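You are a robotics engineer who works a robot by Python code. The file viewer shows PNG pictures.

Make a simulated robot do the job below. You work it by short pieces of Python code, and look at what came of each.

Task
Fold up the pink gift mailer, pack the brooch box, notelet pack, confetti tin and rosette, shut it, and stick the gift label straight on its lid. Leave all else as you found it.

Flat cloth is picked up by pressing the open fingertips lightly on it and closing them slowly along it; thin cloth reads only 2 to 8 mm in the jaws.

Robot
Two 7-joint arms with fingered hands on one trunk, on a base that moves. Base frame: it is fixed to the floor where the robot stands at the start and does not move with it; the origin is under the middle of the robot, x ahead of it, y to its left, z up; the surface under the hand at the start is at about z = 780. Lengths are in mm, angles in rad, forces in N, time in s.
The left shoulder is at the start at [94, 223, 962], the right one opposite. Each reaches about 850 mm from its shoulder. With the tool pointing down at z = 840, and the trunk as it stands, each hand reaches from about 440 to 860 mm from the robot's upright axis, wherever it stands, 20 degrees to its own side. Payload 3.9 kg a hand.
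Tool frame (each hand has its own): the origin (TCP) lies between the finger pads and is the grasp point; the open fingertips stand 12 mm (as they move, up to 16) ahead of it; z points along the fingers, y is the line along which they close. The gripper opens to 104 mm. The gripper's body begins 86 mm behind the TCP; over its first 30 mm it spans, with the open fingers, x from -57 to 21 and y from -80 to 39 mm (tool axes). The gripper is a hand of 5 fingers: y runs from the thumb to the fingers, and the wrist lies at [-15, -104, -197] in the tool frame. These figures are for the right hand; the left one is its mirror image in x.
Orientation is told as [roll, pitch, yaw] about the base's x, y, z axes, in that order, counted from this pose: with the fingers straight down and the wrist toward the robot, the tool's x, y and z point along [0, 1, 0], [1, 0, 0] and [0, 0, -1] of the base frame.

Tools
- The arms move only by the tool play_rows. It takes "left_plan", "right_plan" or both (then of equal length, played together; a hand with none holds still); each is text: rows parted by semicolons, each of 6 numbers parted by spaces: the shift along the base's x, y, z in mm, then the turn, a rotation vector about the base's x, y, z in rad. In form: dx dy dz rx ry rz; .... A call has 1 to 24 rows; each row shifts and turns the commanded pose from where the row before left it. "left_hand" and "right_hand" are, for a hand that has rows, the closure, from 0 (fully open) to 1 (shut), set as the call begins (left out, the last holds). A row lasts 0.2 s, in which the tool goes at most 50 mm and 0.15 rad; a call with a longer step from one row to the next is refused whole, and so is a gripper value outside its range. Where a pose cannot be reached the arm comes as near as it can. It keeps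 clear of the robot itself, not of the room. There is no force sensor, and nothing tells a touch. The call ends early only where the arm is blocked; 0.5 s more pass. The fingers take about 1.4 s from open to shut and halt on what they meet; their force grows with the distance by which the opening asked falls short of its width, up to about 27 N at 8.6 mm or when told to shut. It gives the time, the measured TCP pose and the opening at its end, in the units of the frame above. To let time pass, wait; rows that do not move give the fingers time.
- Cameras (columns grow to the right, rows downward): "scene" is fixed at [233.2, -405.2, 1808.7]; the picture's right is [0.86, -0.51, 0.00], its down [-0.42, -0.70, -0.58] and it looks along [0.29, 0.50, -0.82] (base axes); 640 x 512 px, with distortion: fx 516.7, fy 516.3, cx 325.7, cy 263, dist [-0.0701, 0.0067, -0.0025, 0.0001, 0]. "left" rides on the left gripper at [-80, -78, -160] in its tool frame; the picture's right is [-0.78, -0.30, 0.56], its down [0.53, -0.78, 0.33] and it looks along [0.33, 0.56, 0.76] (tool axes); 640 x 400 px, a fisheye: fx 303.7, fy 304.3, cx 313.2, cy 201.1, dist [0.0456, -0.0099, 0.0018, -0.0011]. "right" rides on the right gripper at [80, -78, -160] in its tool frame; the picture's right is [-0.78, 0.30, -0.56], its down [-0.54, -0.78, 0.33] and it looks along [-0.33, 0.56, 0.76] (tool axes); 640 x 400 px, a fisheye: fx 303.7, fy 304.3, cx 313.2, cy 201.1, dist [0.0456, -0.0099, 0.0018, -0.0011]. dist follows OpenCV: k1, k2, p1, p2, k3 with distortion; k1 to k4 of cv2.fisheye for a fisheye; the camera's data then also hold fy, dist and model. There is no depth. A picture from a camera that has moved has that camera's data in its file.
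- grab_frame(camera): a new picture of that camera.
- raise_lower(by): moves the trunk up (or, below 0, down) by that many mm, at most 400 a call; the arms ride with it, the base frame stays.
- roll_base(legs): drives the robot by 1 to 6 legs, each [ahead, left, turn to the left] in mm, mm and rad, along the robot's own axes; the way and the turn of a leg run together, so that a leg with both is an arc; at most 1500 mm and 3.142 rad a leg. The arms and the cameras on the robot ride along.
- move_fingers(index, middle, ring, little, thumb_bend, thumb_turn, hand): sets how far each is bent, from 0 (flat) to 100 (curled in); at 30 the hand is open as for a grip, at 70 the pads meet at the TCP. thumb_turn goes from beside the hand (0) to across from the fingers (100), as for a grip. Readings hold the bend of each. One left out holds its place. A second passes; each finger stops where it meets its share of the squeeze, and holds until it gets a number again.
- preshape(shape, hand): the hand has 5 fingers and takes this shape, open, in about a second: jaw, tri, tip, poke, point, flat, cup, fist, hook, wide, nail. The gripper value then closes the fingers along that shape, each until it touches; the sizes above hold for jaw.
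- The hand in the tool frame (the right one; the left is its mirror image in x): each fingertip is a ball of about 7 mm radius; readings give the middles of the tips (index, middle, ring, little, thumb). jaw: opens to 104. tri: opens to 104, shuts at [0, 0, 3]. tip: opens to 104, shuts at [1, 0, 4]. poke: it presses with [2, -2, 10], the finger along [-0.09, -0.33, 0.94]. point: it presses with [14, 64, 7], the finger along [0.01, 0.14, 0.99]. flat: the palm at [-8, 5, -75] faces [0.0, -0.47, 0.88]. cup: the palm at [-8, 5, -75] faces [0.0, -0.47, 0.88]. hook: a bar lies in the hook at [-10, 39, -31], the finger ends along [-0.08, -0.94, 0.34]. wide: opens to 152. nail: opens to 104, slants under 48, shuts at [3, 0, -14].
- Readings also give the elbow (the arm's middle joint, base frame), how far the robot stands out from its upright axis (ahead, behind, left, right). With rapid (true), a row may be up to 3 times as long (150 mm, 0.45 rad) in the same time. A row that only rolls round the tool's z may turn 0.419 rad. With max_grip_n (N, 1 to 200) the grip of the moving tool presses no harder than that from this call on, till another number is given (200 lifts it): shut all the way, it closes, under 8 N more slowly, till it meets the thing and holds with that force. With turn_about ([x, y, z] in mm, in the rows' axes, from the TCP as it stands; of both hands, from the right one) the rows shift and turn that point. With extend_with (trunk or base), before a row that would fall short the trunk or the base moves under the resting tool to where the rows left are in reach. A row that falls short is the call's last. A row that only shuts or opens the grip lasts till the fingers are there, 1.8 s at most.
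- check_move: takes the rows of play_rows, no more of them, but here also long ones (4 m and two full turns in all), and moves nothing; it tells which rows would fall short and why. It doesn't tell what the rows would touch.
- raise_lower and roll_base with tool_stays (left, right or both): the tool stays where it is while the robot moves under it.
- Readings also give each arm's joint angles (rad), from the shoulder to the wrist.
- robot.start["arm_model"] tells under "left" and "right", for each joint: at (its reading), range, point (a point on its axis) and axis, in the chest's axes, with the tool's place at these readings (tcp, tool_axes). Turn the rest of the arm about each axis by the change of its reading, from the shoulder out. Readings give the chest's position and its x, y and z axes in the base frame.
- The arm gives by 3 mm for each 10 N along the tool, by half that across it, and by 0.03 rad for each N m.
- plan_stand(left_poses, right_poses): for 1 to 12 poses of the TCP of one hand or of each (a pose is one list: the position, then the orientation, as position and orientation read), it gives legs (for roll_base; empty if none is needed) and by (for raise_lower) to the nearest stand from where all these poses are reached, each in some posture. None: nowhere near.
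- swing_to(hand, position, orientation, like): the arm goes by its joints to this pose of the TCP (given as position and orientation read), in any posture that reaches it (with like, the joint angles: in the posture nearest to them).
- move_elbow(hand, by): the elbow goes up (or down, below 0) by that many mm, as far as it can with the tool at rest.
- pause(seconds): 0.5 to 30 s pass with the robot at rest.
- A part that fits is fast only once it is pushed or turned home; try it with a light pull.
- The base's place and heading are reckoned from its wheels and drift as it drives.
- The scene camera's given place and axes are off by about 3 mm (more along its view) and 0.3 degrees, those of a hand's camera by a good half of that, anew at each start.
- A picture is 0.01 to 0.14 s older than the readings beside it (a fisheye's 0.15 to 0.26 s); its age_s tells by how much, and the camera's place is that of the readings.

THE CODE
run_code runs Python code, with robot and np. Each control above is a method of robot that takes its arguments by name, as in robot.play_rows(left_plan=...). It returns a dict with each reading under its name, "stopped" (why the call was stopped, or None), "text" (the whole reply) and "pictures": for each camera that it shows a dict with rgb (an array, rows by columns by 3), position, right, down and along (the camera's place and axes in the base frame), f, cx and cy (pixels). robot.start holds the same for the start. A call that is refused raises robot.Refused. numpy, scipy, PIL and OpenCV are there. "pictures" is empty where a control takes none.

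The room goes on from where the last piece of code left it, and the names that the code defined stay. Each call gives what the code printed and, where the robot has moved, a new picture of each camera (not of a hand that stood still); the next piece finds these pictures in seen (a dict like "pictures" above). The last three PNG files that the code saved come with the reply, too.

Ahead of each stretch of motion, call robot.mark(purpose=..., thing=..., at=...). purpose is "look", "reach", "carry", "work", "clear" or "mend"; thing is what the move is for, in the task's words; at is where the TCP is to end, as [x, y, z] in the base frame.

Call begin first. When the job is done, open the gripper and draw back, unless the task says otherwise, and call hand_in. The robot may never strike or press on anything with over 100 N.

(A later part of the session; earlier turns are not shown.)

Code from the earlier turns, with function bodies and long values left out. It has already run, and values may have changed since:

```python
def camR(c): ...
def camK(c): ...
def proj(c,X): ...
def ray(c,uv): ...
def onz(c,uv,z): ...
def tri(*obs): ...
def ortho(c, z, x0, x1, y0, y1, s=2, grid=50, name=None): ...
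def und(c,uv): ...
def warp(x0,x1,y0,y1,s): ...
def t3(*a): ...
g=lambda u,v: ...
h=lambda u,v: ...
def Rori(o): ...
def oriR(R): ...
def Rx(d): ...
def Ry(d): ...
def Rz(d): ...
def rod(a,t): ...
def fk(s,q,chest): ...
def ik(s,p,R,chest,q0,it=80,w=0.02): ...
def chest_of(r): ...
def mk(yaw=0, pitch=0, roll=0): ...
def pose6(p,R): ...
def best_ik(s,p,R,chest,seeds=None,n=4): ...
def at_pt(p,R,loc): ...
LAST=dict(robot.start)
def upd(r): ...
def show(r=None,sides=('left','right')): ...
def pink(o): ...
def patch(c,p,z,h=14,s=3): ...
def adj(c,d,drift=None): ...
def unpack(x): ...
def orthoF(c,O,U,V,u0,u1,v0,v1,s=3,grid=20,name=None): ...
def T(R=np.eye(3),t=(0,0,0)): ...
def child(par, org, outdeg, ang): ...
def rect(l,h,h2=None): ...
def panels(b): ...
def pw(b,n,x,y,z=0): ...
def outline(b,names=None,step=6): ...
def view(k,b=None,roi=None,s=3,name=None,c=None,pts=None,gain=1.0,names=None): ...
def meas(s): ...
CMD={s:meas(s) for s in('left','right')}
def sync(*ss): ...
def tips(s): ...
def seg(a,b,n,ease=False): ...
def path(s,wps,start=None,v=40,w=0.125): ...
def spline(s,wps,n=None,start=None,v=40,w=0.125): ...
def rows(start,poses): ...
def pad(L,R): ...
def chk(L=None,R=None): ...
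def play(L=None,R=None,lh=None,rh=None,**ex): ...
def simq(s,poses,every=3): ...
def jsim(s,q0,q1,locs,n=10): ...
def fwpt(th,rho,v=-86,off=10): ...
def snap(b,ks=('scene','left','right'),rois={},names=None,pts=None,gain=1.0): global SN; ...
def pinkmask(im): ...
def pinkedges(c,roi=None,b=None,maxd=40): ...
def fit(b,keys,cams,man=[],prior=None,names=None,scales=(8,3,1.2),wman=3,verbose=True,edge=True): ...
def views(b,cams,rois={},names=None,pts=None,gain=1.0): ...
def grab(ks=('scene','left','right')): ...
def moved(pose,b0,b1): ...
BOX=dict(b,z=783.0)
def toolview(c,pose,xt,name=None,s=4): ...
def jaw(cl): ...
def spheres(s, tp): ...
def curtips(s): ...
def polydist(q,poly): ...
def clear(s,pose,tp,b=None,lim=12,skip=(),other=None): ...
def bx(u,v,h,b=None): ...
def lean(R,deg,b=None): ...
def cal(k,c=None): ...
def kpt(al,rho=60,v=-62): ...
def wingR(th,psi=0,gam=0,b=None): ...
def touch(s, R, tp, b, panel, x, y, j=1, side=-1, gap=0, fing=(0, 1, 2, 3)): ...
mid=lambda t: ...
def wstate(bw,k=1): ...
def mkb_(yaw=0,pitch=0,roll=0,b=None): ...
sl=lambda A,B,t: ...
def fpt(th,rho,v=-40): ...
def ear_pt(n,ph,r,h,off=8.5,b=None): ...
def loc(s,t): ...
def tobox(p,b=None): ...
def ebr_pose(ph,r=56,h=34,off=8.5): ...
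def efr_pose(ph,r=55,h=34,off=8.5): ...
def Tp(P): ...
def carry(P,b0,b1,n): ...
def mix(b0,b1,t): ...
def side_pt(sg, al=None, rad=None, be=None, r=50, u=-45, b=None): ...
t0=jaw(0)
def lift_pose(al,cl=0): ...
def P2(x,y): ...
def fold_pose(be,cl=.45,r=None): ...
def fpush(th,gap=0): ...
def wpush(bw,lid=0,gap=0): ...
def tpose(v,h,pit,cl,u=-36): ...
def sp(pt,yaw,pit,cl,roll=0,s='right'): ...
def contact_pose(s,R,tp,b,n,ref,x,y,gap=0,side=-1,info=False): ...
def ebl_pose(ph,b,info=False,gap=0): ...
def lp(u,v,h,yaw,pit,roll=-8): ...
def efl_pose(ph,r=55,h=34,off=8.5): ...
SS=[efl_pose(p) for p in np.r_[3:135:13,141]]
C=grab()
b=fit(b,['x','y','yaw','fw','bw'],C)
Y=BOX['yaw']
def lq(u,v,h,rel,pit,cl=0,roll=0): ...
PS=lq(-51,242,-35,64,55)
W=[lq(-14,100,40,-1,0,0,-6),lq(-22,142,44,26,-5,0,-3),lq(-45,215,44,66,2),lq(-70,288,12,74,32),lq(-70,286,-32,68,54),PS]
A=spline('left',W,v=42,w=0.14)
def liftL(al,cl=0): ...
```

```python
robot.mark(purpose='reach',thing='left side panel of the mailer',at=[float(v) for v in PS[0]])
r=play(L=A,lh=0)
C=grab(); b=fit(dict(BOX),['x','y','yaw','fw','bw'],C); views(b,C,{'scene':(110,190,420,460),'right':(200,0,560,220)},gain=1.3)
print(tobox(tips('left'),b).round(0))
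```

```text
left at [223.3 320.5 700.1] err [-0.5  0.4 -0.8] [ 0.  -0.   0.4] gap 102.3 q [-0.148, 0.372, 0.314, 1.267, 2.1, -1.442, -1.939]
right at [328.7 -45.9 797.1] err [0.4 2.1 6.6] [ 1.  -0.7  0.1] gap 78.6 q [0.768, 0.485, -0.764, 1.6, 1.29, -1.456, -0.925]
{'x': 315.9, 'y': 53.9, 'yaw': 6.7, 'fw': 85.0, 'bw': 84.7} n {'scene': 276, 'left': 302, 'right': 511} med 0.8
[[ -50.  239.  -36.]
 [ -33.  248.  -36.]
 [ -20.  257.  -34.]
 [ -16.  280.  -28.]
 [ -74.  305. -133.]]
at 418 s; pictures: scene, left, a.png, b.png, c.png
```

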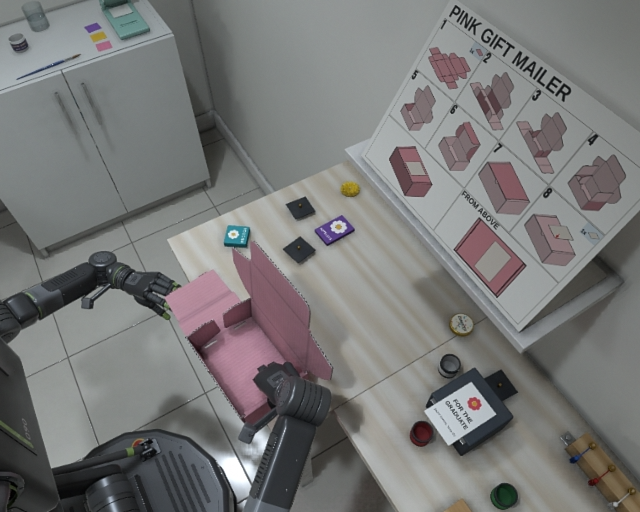

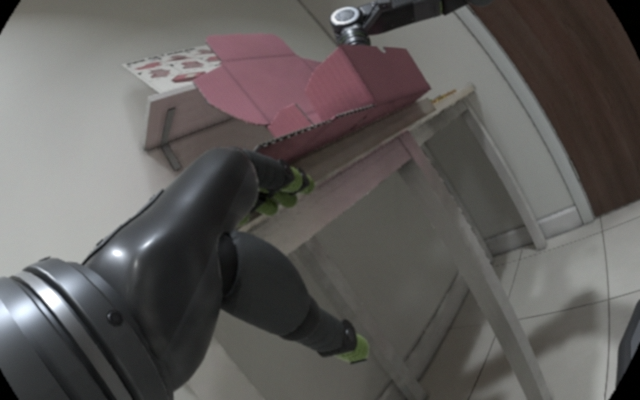

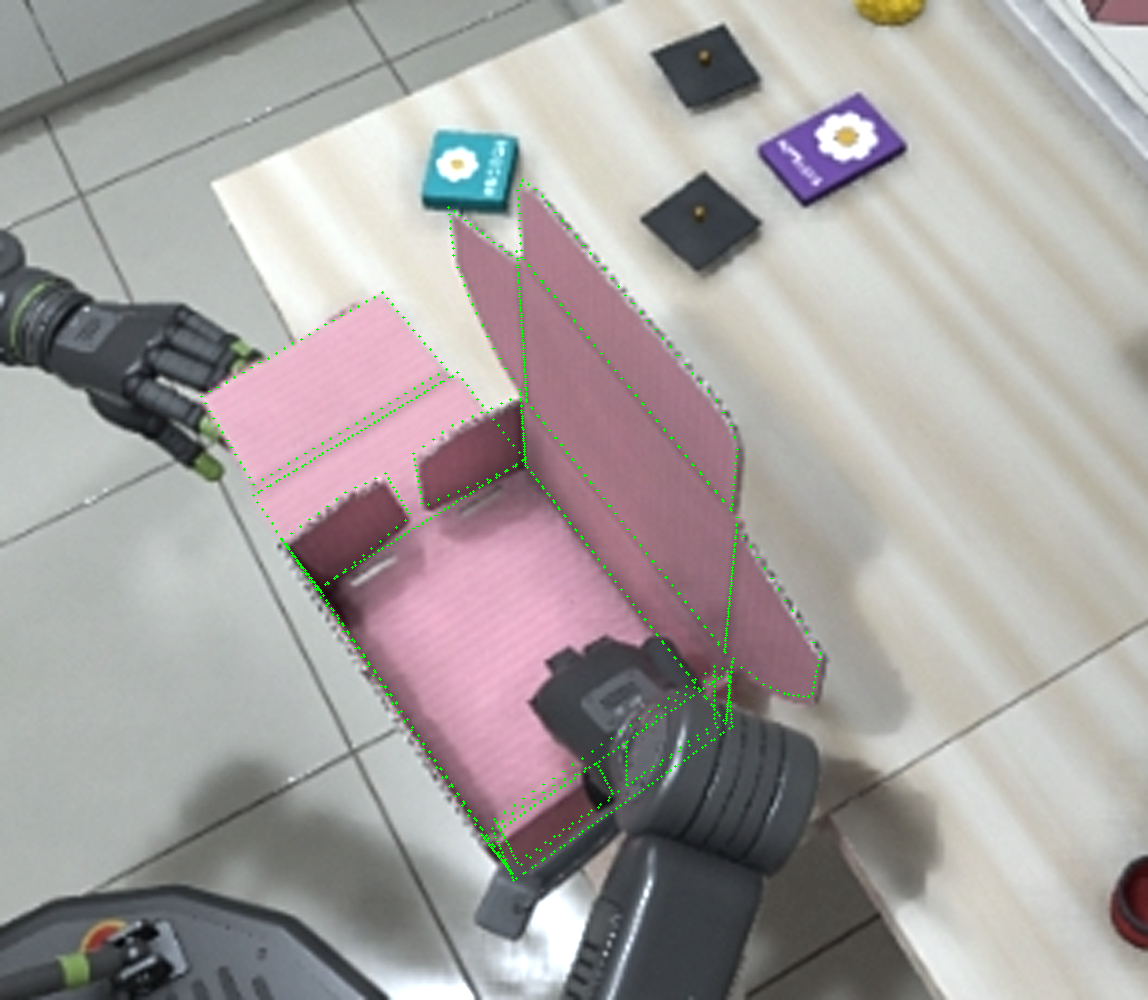

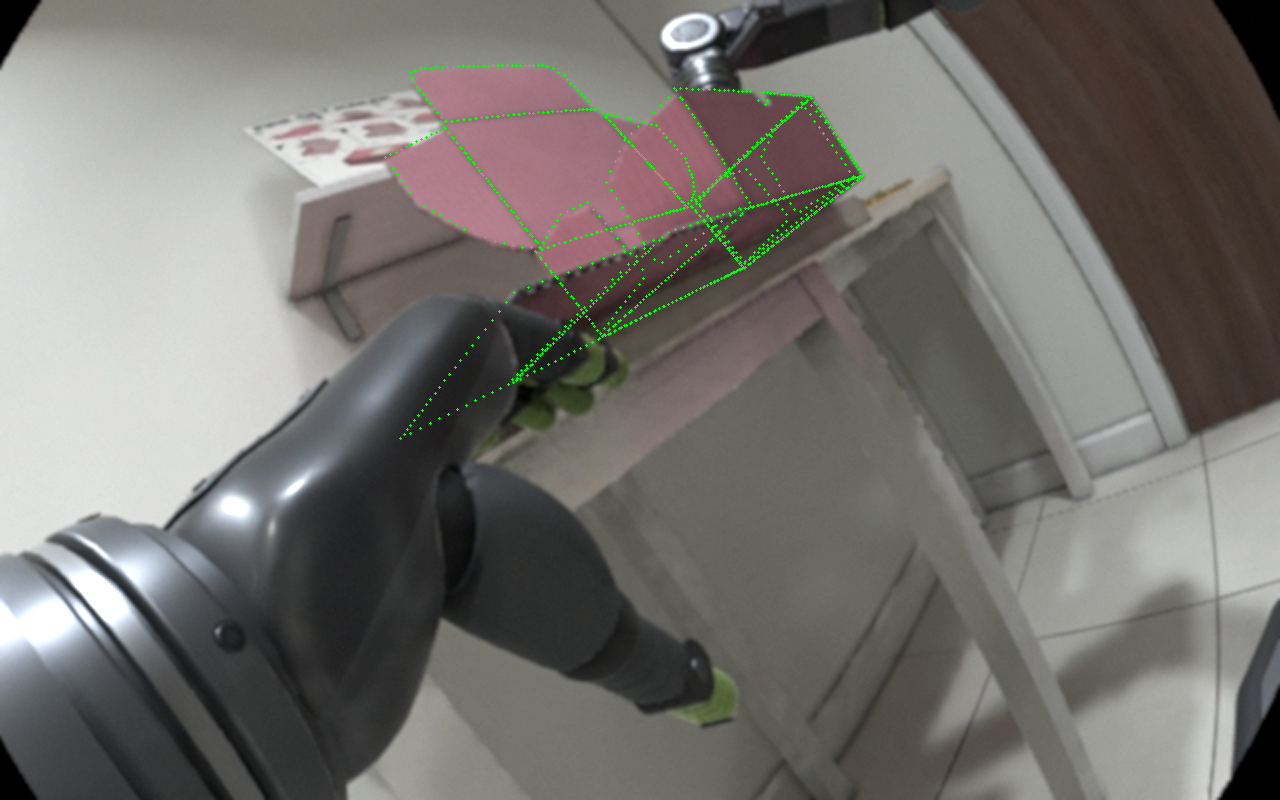

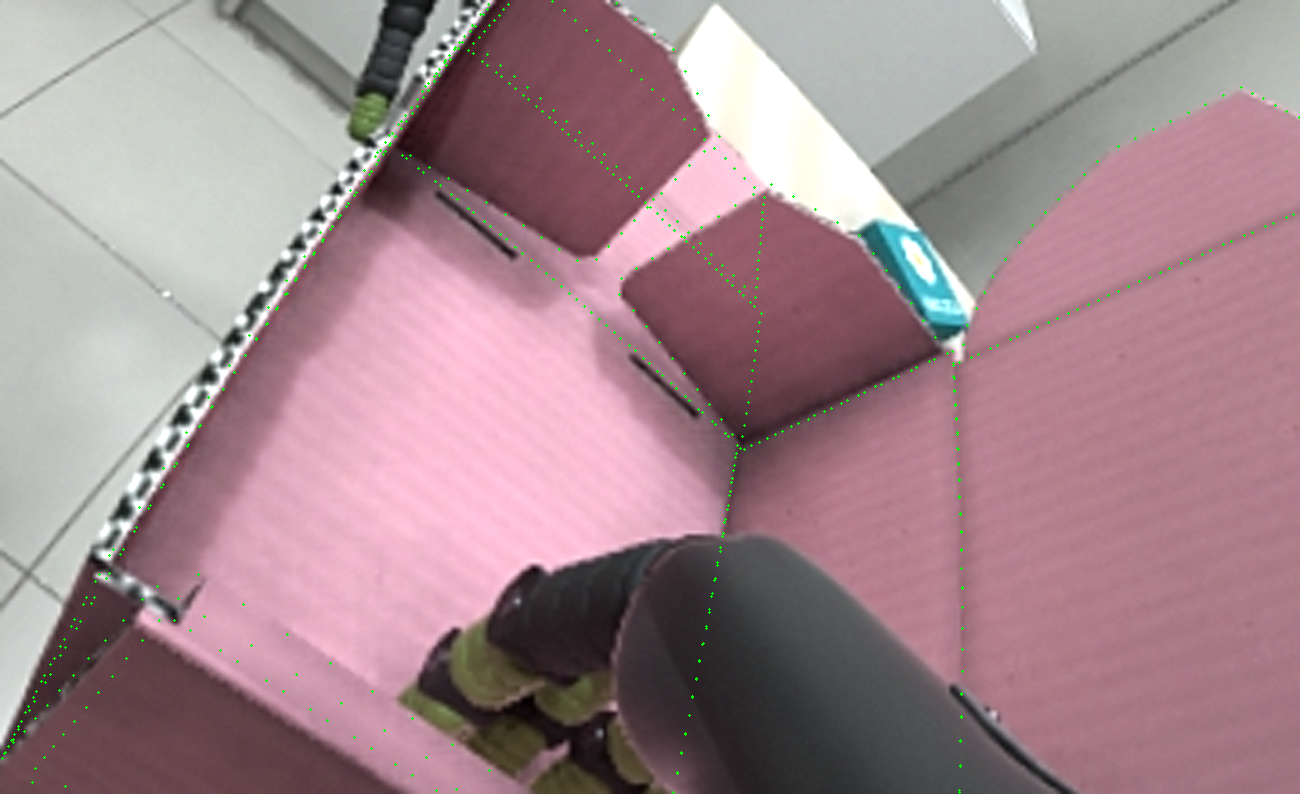

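```python
BOX.update(x=316.5,y=52.5,yaw=6.7,fw=84,bw=85); Y=BOX['yaw']
S=[liftL(a) for a in (-9,-3,4,12,20,28,36,44,52)]
robot.mark(purpose='work',thing='left side wall of the mailer',at=[float(v) for v in liftL(92,.45)[0]])
r=play(L=S)
C=grab(); b=fit(dict(BOX,sl=53,il=10),['x','y','yaw','sl','il'],C)
def foldL(be,cl=.45,r=None):
    r=r or np.interp(be,[20,90],[54,52])
    return sp(side_pt(1,be=be,r=r,u=np.interp(be,[20,90],[-36,-32])),Y-90,np.interp(be,[20,90,110,180],[40,27,26,0]),cl,0,'left')
if abs(b['sl']-53)<8:
    S=[liftL(a,c) for a,c in ((58,.22),(65,.4),(72,.45),(79,.45),(86,.45),(92,.45))]+[foldL(a) for a in (27,37,47)]
    r=play(L=S,lh=0.45)
C=grab(); b=fit(dict(b,sl=94,il=40,efl=100,ebl=100),['sl','il','fw','bw'],C); views(b,C,{'scene':(140,220,360,440),'left':(220,100,500,400),'right':(200,0,560,220)},gain=1.3)
print(tobox(tips('left'),b).round(0))
```

```text
left at [246.1 279.  845.5] err [-1.5  1.7  0.6] [ 0.2 -0.1  0.2] gap 101.6 q [-0.026, 0.592, 0.18, 1.665, 2.093, -1.419, -1.464]
right at [328.8 -45.5 797.5] err [0.5 2.5 7. ] [ 1.  -0.5  0.1] gap 78.6 q [0.768, 0.485, -0.764, 1.597, 1.292, -1.454, -0.927]
{'x': 316.0, 'y': 53.7, 'yaw': 6.7, 'sl': 46.8, 'il': 23.1} n {'scene': 287, 'left': 340, 'right': 548} med 0.7
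left at [276.4 152.1 893.1] err [0.2 0.2 1.2] [ 0.1 -0.1  0.2] gap 56.2 q [0.314, 0.583, -0.208, 1.895, 1.738, -1.271, -1.012]
right at [329.  -45.5 797.2] err [0.7 2.5 6.7] [ 1.1 -0.5  0.1] gap 78.3 q [0.768, 0.485, -0.764, 1.597, 1.292, -1.454, -0.927]
{'sl': 92.0, 'il': 40.6, 'fw': 84.4, 'bw': 84.9} n {'scene': 267, 'left': 496, 'right': 629} med 0.81
[[-34.  71. 127.]
 [-17.  71. 128.]
 [ -1.  73. 130.]
 [ 14.  79. 143.]
 [-28. 130.  88.]]
at 422 s; pictures: scene, left, a.png, b.png, c.png
```

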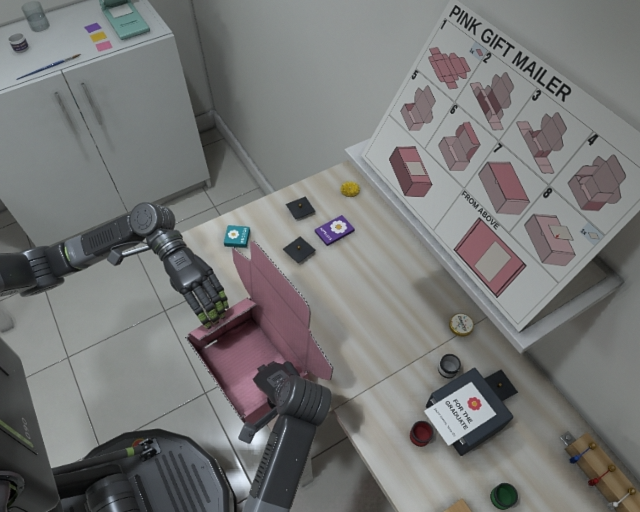

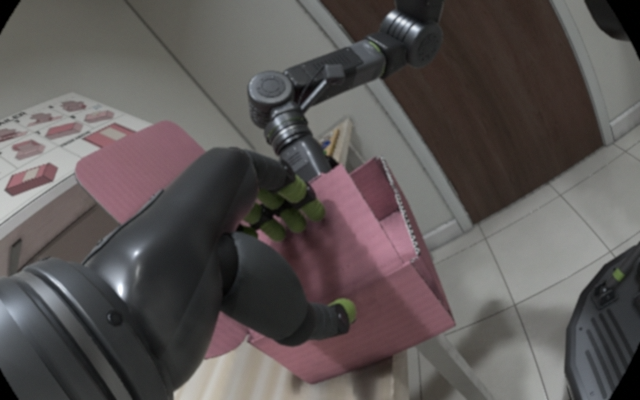

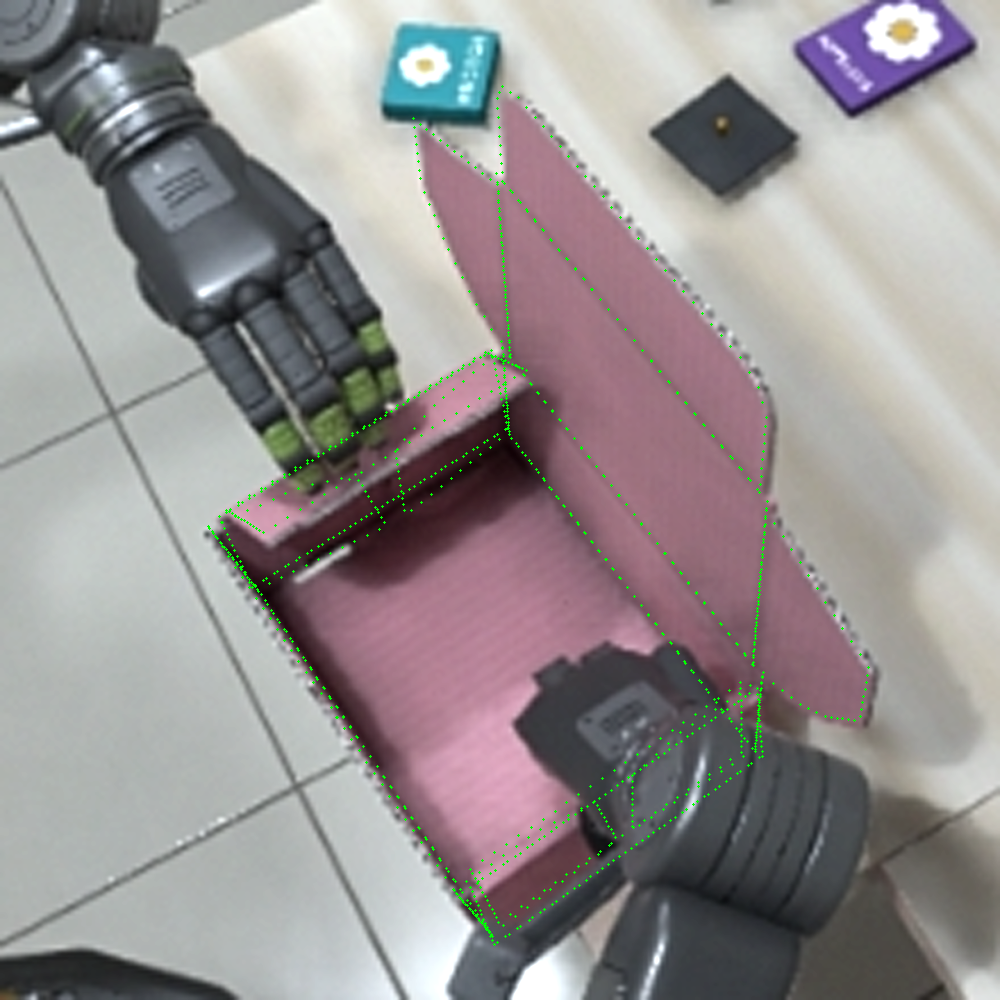

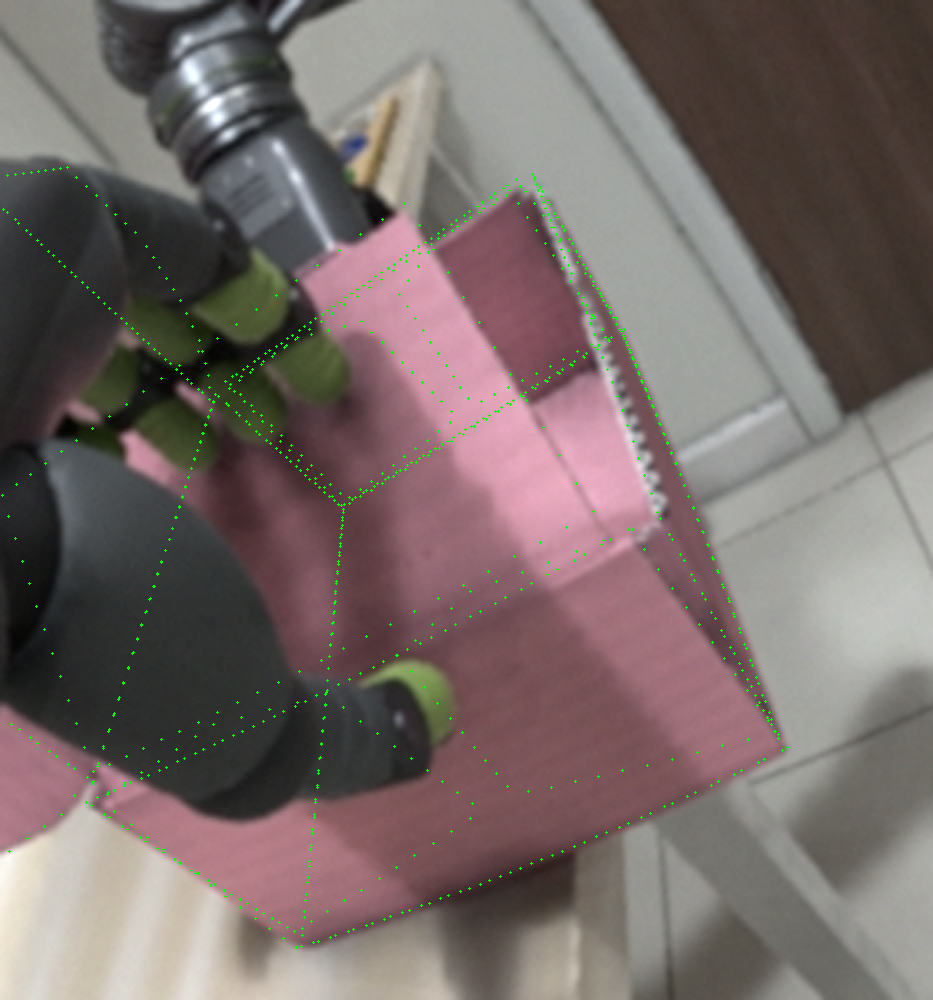

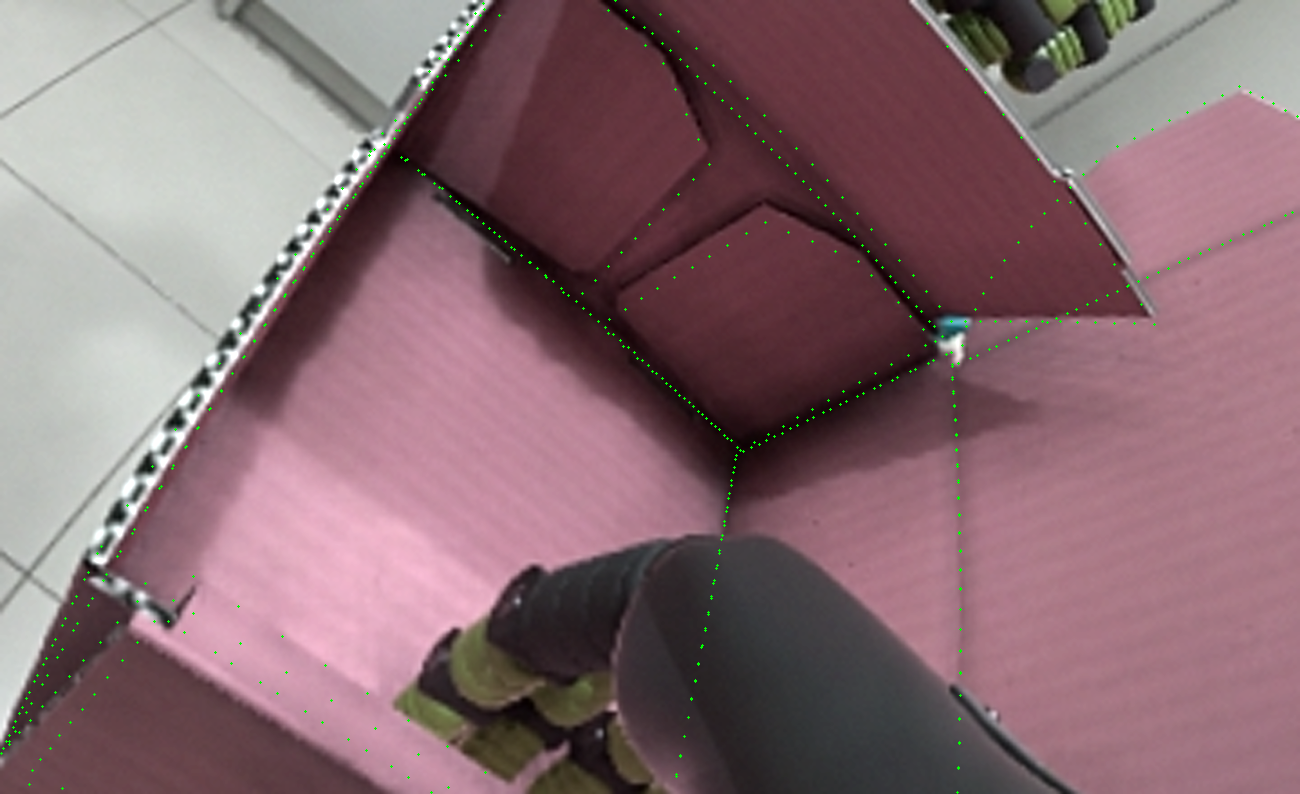

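```python
S=[foldL(a,r=r_) for a,r_ in ((57,53),(67,52),(77,51),(87,50),(97,48),(106,46),(115,45))]
for P in S[-3:]: print(tobox(P[0]+loc('left',jaw(.45))[[0,4]]@P[1].T).round(0).tolist())
robot.mark(purpose='work',thing='left inner panel of the mailer',at=[float(v) for v in S[-1][0]])
r=play(L=S)
C=grab(); b=fit(dict(b,sl=90,il=112,efl=92,ebl=92),['x','y','yaw','fw','bw'],C); views(b,C,{'scene':(140,220,360,440),'left':(220,100,500,400),'right':(200,0,560,220)},gain=1.3)
print(tobox(tips('left'),b).round(0))
```

```text
[[-32.0, 54.0, 85.0], [-26.0, 119.0, 54.0]]
[[-32.0, 56.0, 78.0], [-26.0, 121.0, 47.0]]
[[-32.0, 58.0, 71.0], [-26.0, 124.0, 42.0]]
left at [280.7 141.1 844.1] err [0.8 0.2 2.3] [-0.3 -0.  -0.1] gap 57.6 q [0.36, 0.576, -0.347, 1.864, 1.55, -1.265, -0.965]
right at [329.  -45.9 797.5] err [0.7 2.1 7. ] [ 1.3 -0.5  0. ] gap 78.7 q [0.768, 0.485, -0.764, 1.597, 1.293, -1.454, -0.929]
{'x': 315.9, 'y': 52.2, 'yaw': 6.6, 'fw': 85.3, 'bw': 84.7} n {'scene': 257, 'left': 526, 'right': 495} med 0.65
[[-31.  59.  74.]
 [-13.  57.  73.]
 [  2.  59.  75.]
 [ 17.  64.  90.]
 [-25. 123.  45.]]
at 424 s; pictures: scene, left, a.png, b.png, c.png
```

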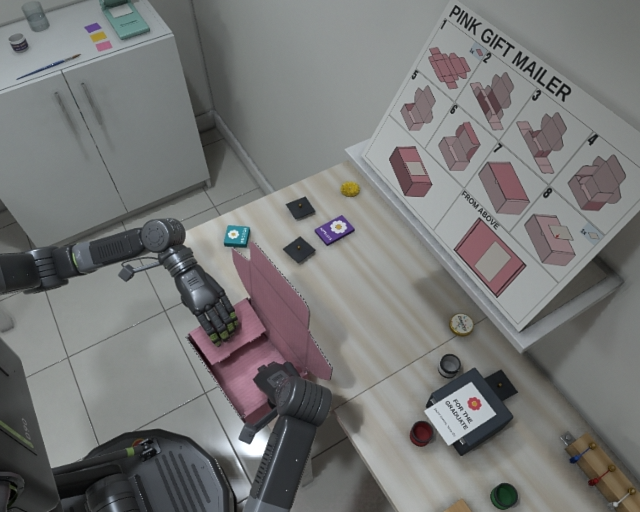

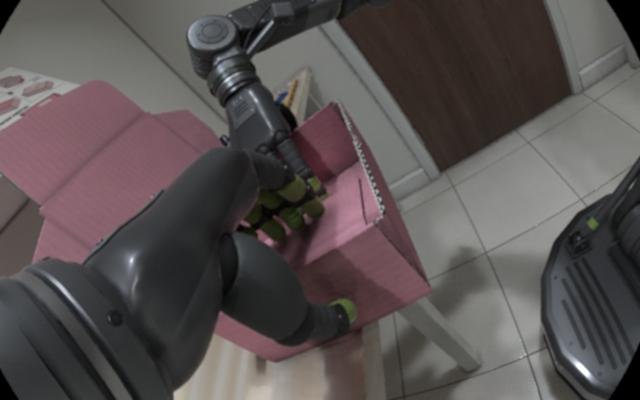

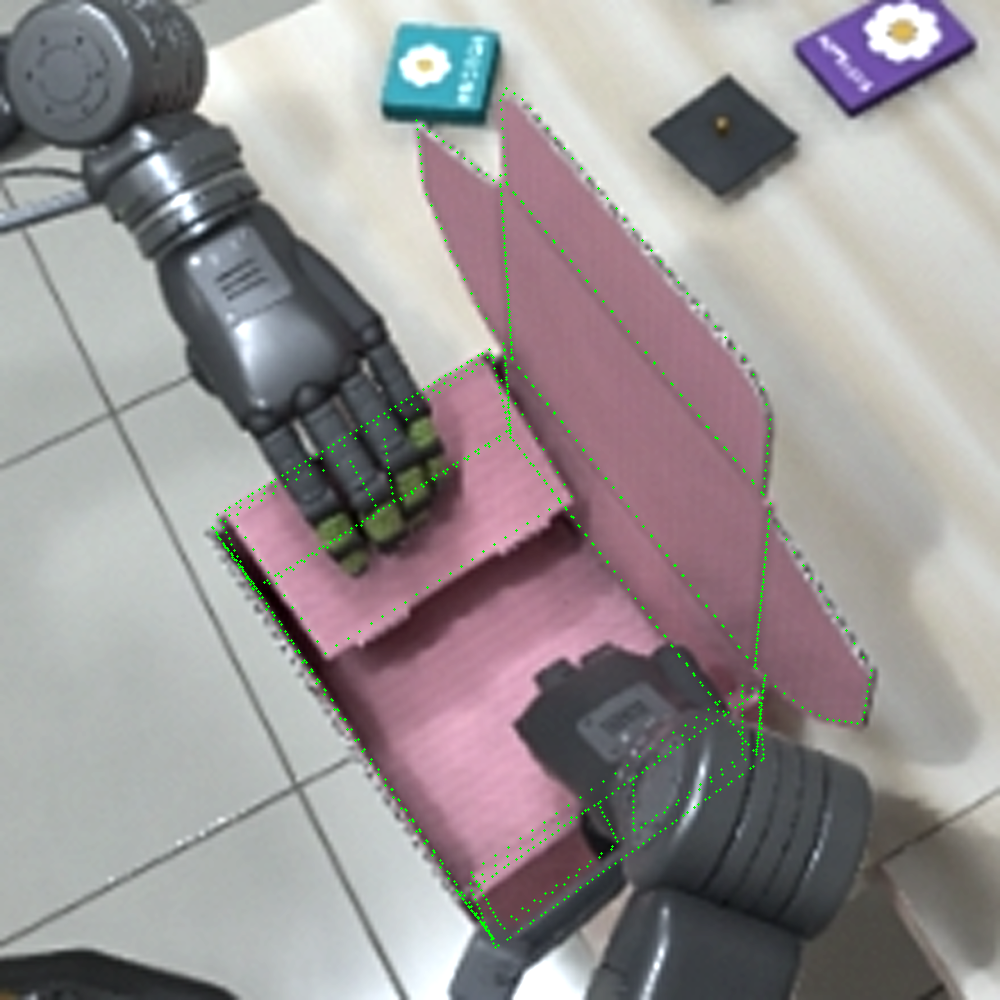

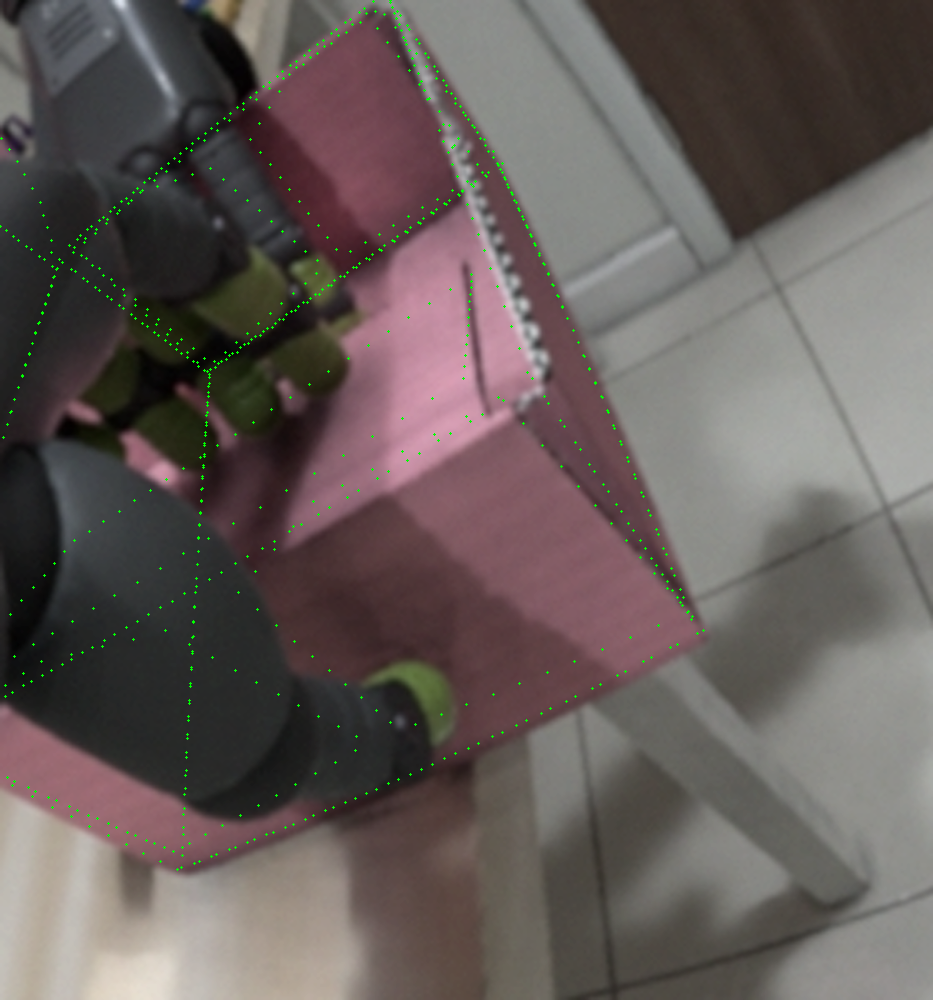

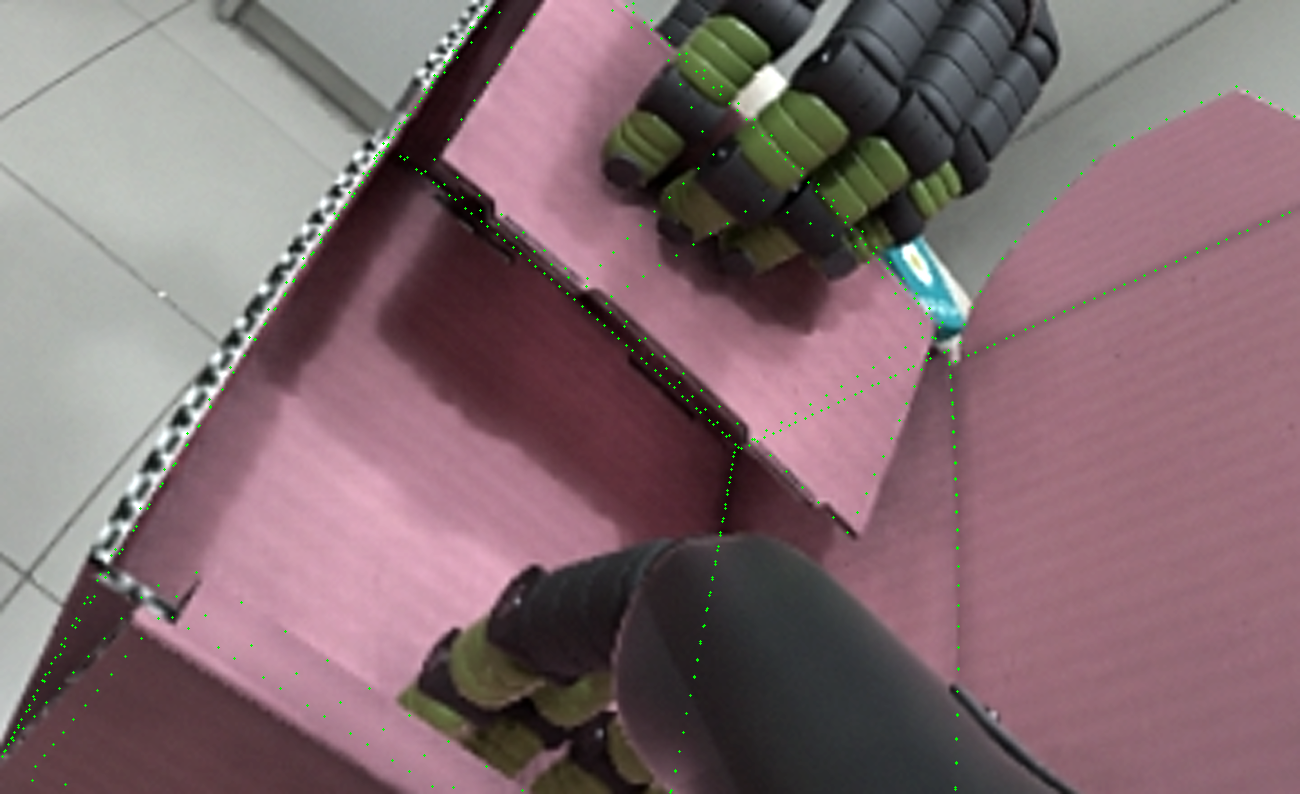

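```python
BOX.update(x=316,y=52.3,yaw=6.6,fw=85,bw=85); Y=BOX['yaw']
def tposeL(v,h,pit,cl,u=-26):
    R=mk(Y-90,pit); return at_pt(bx(u,v,h),R,loc('left',jaw(cl)[4])),R
P1=tposeL(118,42,13,.70); P2_=tposeL(120,36,0,.9)
robot.mark(purpose='work',thing='left inner panel of the mailer',at=[float(v) for v in P2_[0]])
r=play(L=seg(CMD['left'],P1,2),lh=0.70,max_grip_n=200)
print(tobox(tips('left')).round(0))
r=play(L=seg(P1,P2_,2)+[P2_]*2,lh=1.0)
upd(robot.pause(seconds=3))
C=grab(); b=fit(dict(BOX,sl=90,il=180,efl=90,ebl=90),['x','y','yaw','fw','bw'],C); views(b,C,{'scene':(140,220,360,440),'left':(240,140,440,320),'right':(280,0,500,160)},gain=1.3,names=['il','ils','sl'])
print(tobox(tips('left'),b).round(0),LAST['left_finger_gap'])
```

```text
left at [278.8 145.3 834.1] err [-0.4  1.   1.7] [-0.2 -0.2  0.1] gap 43.5 q [0.45, 0.595, -0.454, 1.904, 1.388, -1.33, -0.81]
right at [328.8 -45.9 797.3] err [0.5 2.1 6.8] [ 1.3 -0.5  0. ] gap 78.7 q [0.768, 0.485, -0.764, 1.599, 1.293, -1.454, -0.929]
[[-32.  66.  55.]
 [-15.  65.  55.]
 [  2.  69.  59.]
 [ 16.  71.  71.]
 [-26. 121.  43.]]
left at [278.6 154.8 823.1] err [ 0.7 -0.6  1.7] [-0.2 -0.1  0. ] gap 26.3 q [0.562, 0.59, -0.579, 1.918, 1.229, -1.456, -0.668]
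right at [328.9 -46.1 797. ] err [0.6 1.9 6.5] [ 1.3 -0.5  0. ] gap 78.7 q [0.766, 0.485, -0.764, 1.597, 1.293, -1.454, -0.929]
{'x': 317.0, 'y': 52.9, 'yaw': 6.7, 'fw': 83.1, 'bw': 85.7} n {'scene': 232, 'left': 490, 'right': 483} med 0.79
[[-33.  96.  38.]
 [-17.  95.  37.]
 [ -1.  95.  42.]
 [ 15.  95.  53.]
 [-28. 114.  41.]] 11.9
at 430 s; pictures: scene, left, a.png, b.png, c.png
```

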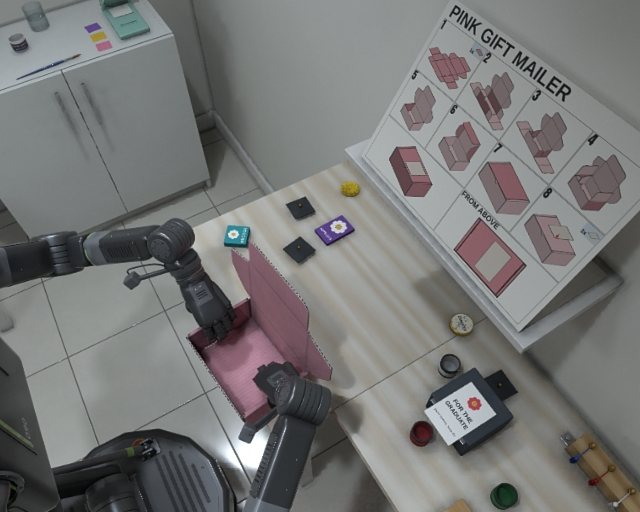

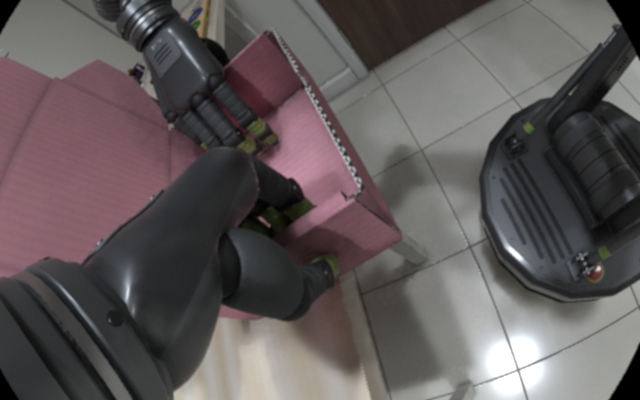

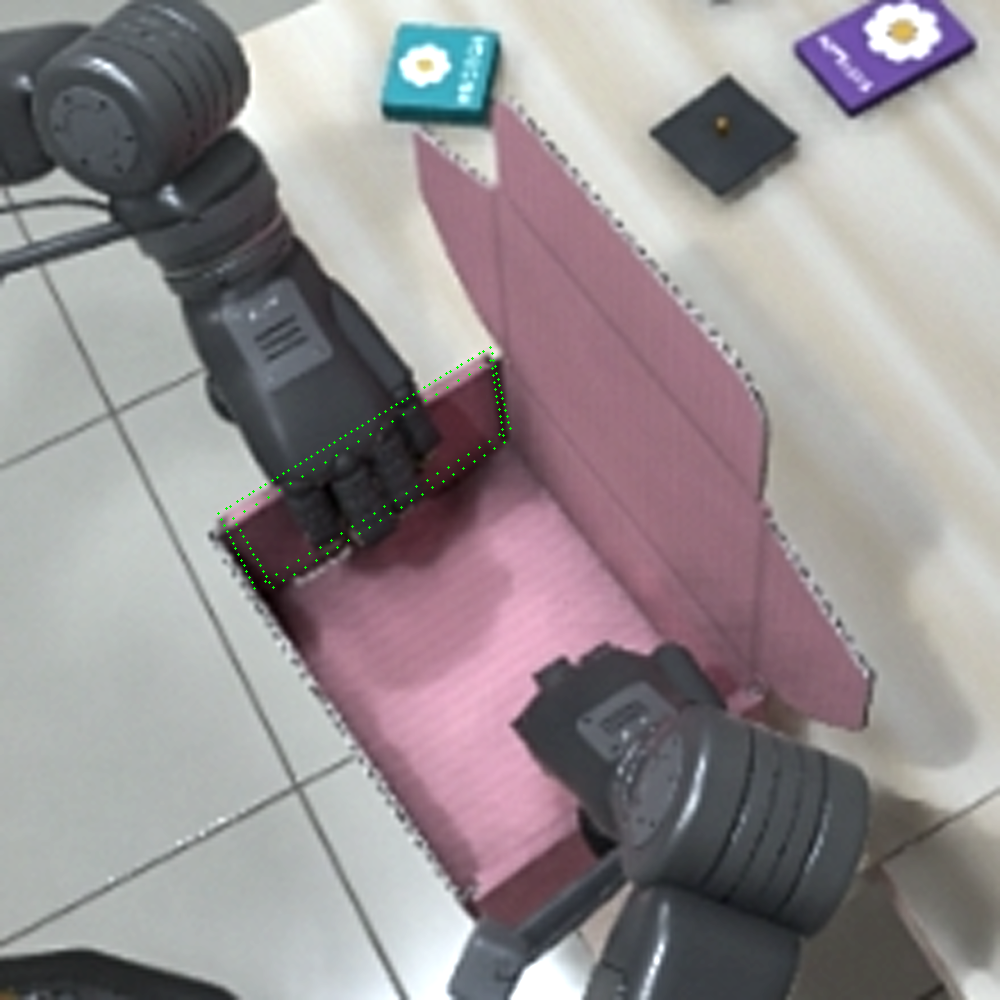

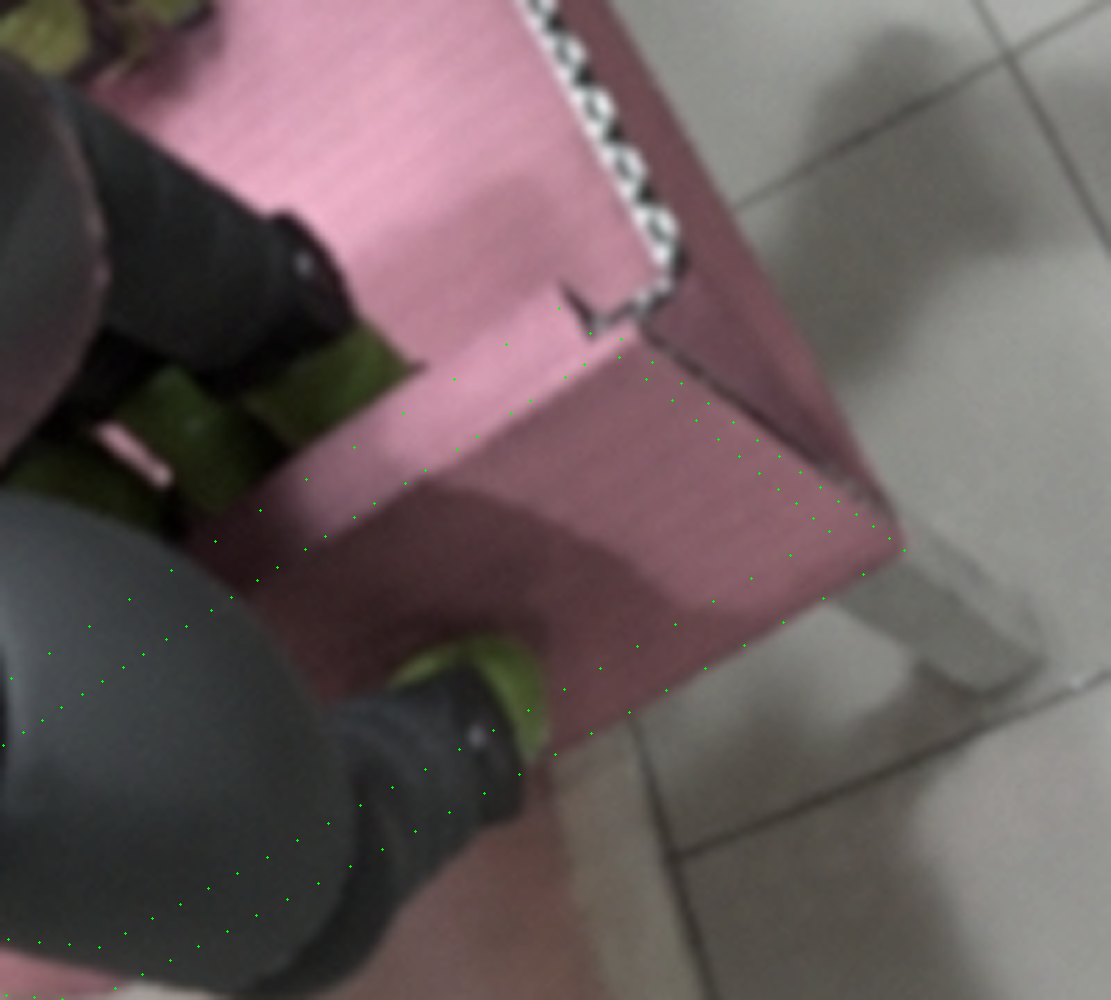

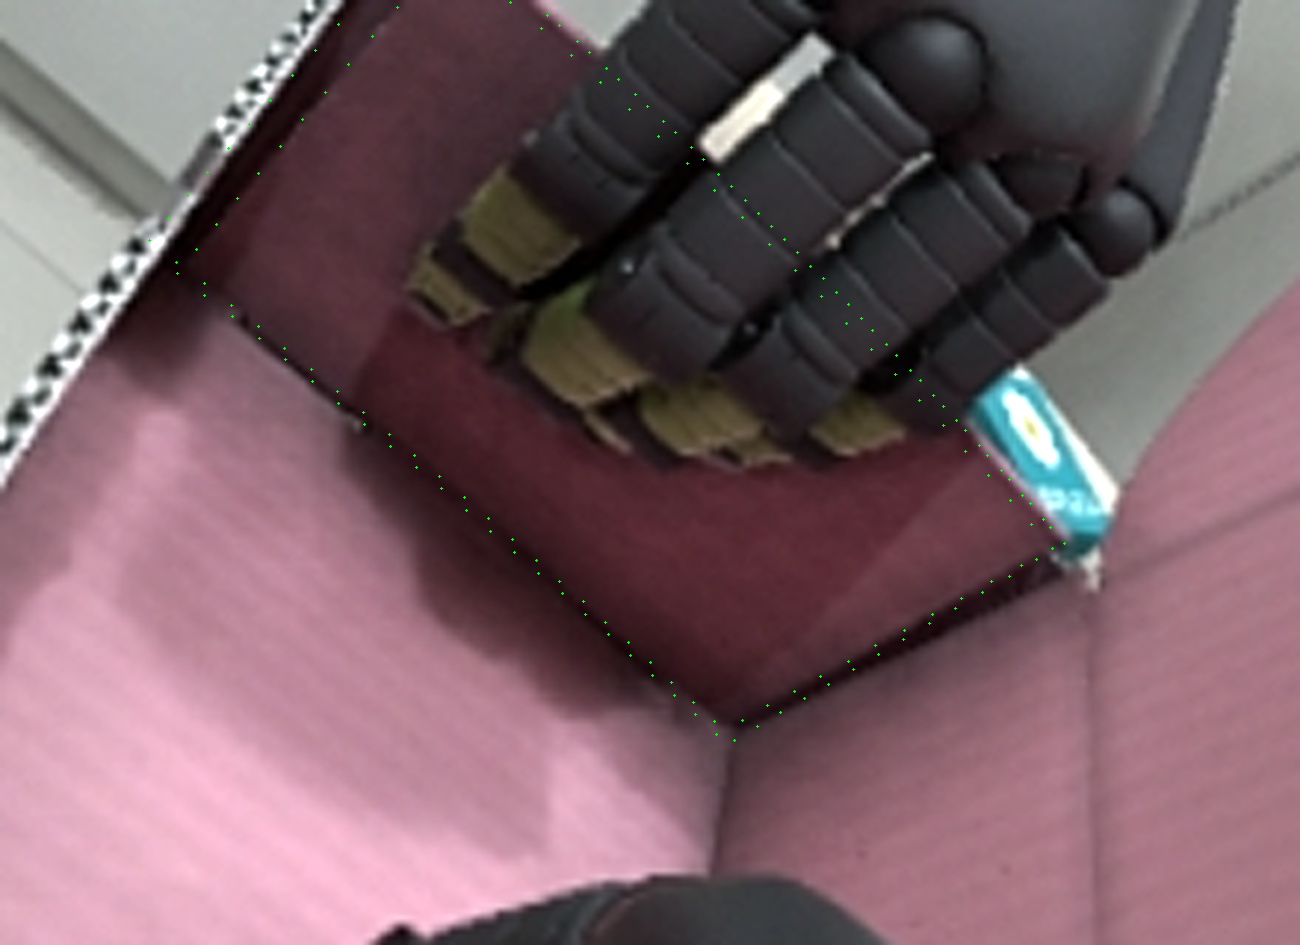

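```python
BOX.update(x=316.7,y=52.6,yaw=6.7,fw=84,bw=85.5,sl=90,il=180,efl=90,ebl=90)
pr,Rr_=CMD['right']
Rr=spline('right',[(pr+[0,0,50],Rr_),(pr+[-6,-14,112],Rr_),([290,-150,935],mk(72,0))])
for P in Rr: print(P[0].round(0),clear('right',P,jaw(.25),BOX))
robot.mark(purpose='clear',thing='base of the pink gift mailer',at=[290,-150,935])
chk(R=Rr)
r=play(R=Rr)
before={s:meas(s) for s in ('left','right')}
robot.mark(purpose='carry',thing='pink gift mailer, back onto the table',at=[float(v) for v in before['left'][0]+[116,0,0]])
r=upd(robot.roll_base(legs=[[116,0,0]])); print(r['stopped'],LAST['robot x, y, heading'])
for s in ('left','right'): print(s,meas(s)[0]-before[s][0])
sync()
C=grab()
b=fit(dict(BOX,x=BOX['x']+114),['x','y','yaw','fw','bw'],{k:C[k] for k in ('left','right')})
bs=fit(dict(b),['x','y','yaw'],{'scene':C['scene']})
views(b,C,{'scene':(150,170,490,490)})
```

```text
[328. -48. 825.] 
[327. -50. 862.] 
[323. -59. 897.] 
[318. -72. 913.] 
[311. -92. 924.] 
[ 301. -118.  932.] 
[ 290. -150.  935.] 
every row is in reach
right fingertips at the last pose, as now bent (base frame): [[298.0, -105.0, 931.0], [314.0, -110.0, 931.0], [330.0, -115.0, 934.0], [344.0, -118.0, 949.0], [275.0, -195.0, 932.0]]
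left at [276.7 155.5 822.7] err [-1.2  0.1  1.3] [-0.1  0.1 -0.3] gap 11.9 q [0.56, 0.592, -0.578, 1.918, 1.232, -1.457, -0.67]
right at [ 290.  -151.1  933.6] err [ 0.  -1.1 -1.4] [-0.2  0.1 -0. ] gap 78.5 q [0.716, 0.834, -0.435, 2.012, 1.464, -1.534, -0.45]
None [2.2, 46.2, 0.008]
left [117.8   1.4  -0.3]
right [117.7   1.6  -1.4]
{'x': 440.6, 'y': 54.9, 'yaw': 10.9, 'fw': 86.2, 'bw': 85.1} n {'left': 492, 'right': 542} med 0.57
{'x': 439.8, 'y': 51.3, 'yaw': 10.6} n {'scene': 295} med 0.45
at 434 s; pictures: scene, right, left, a.png, b.png, c.png
```

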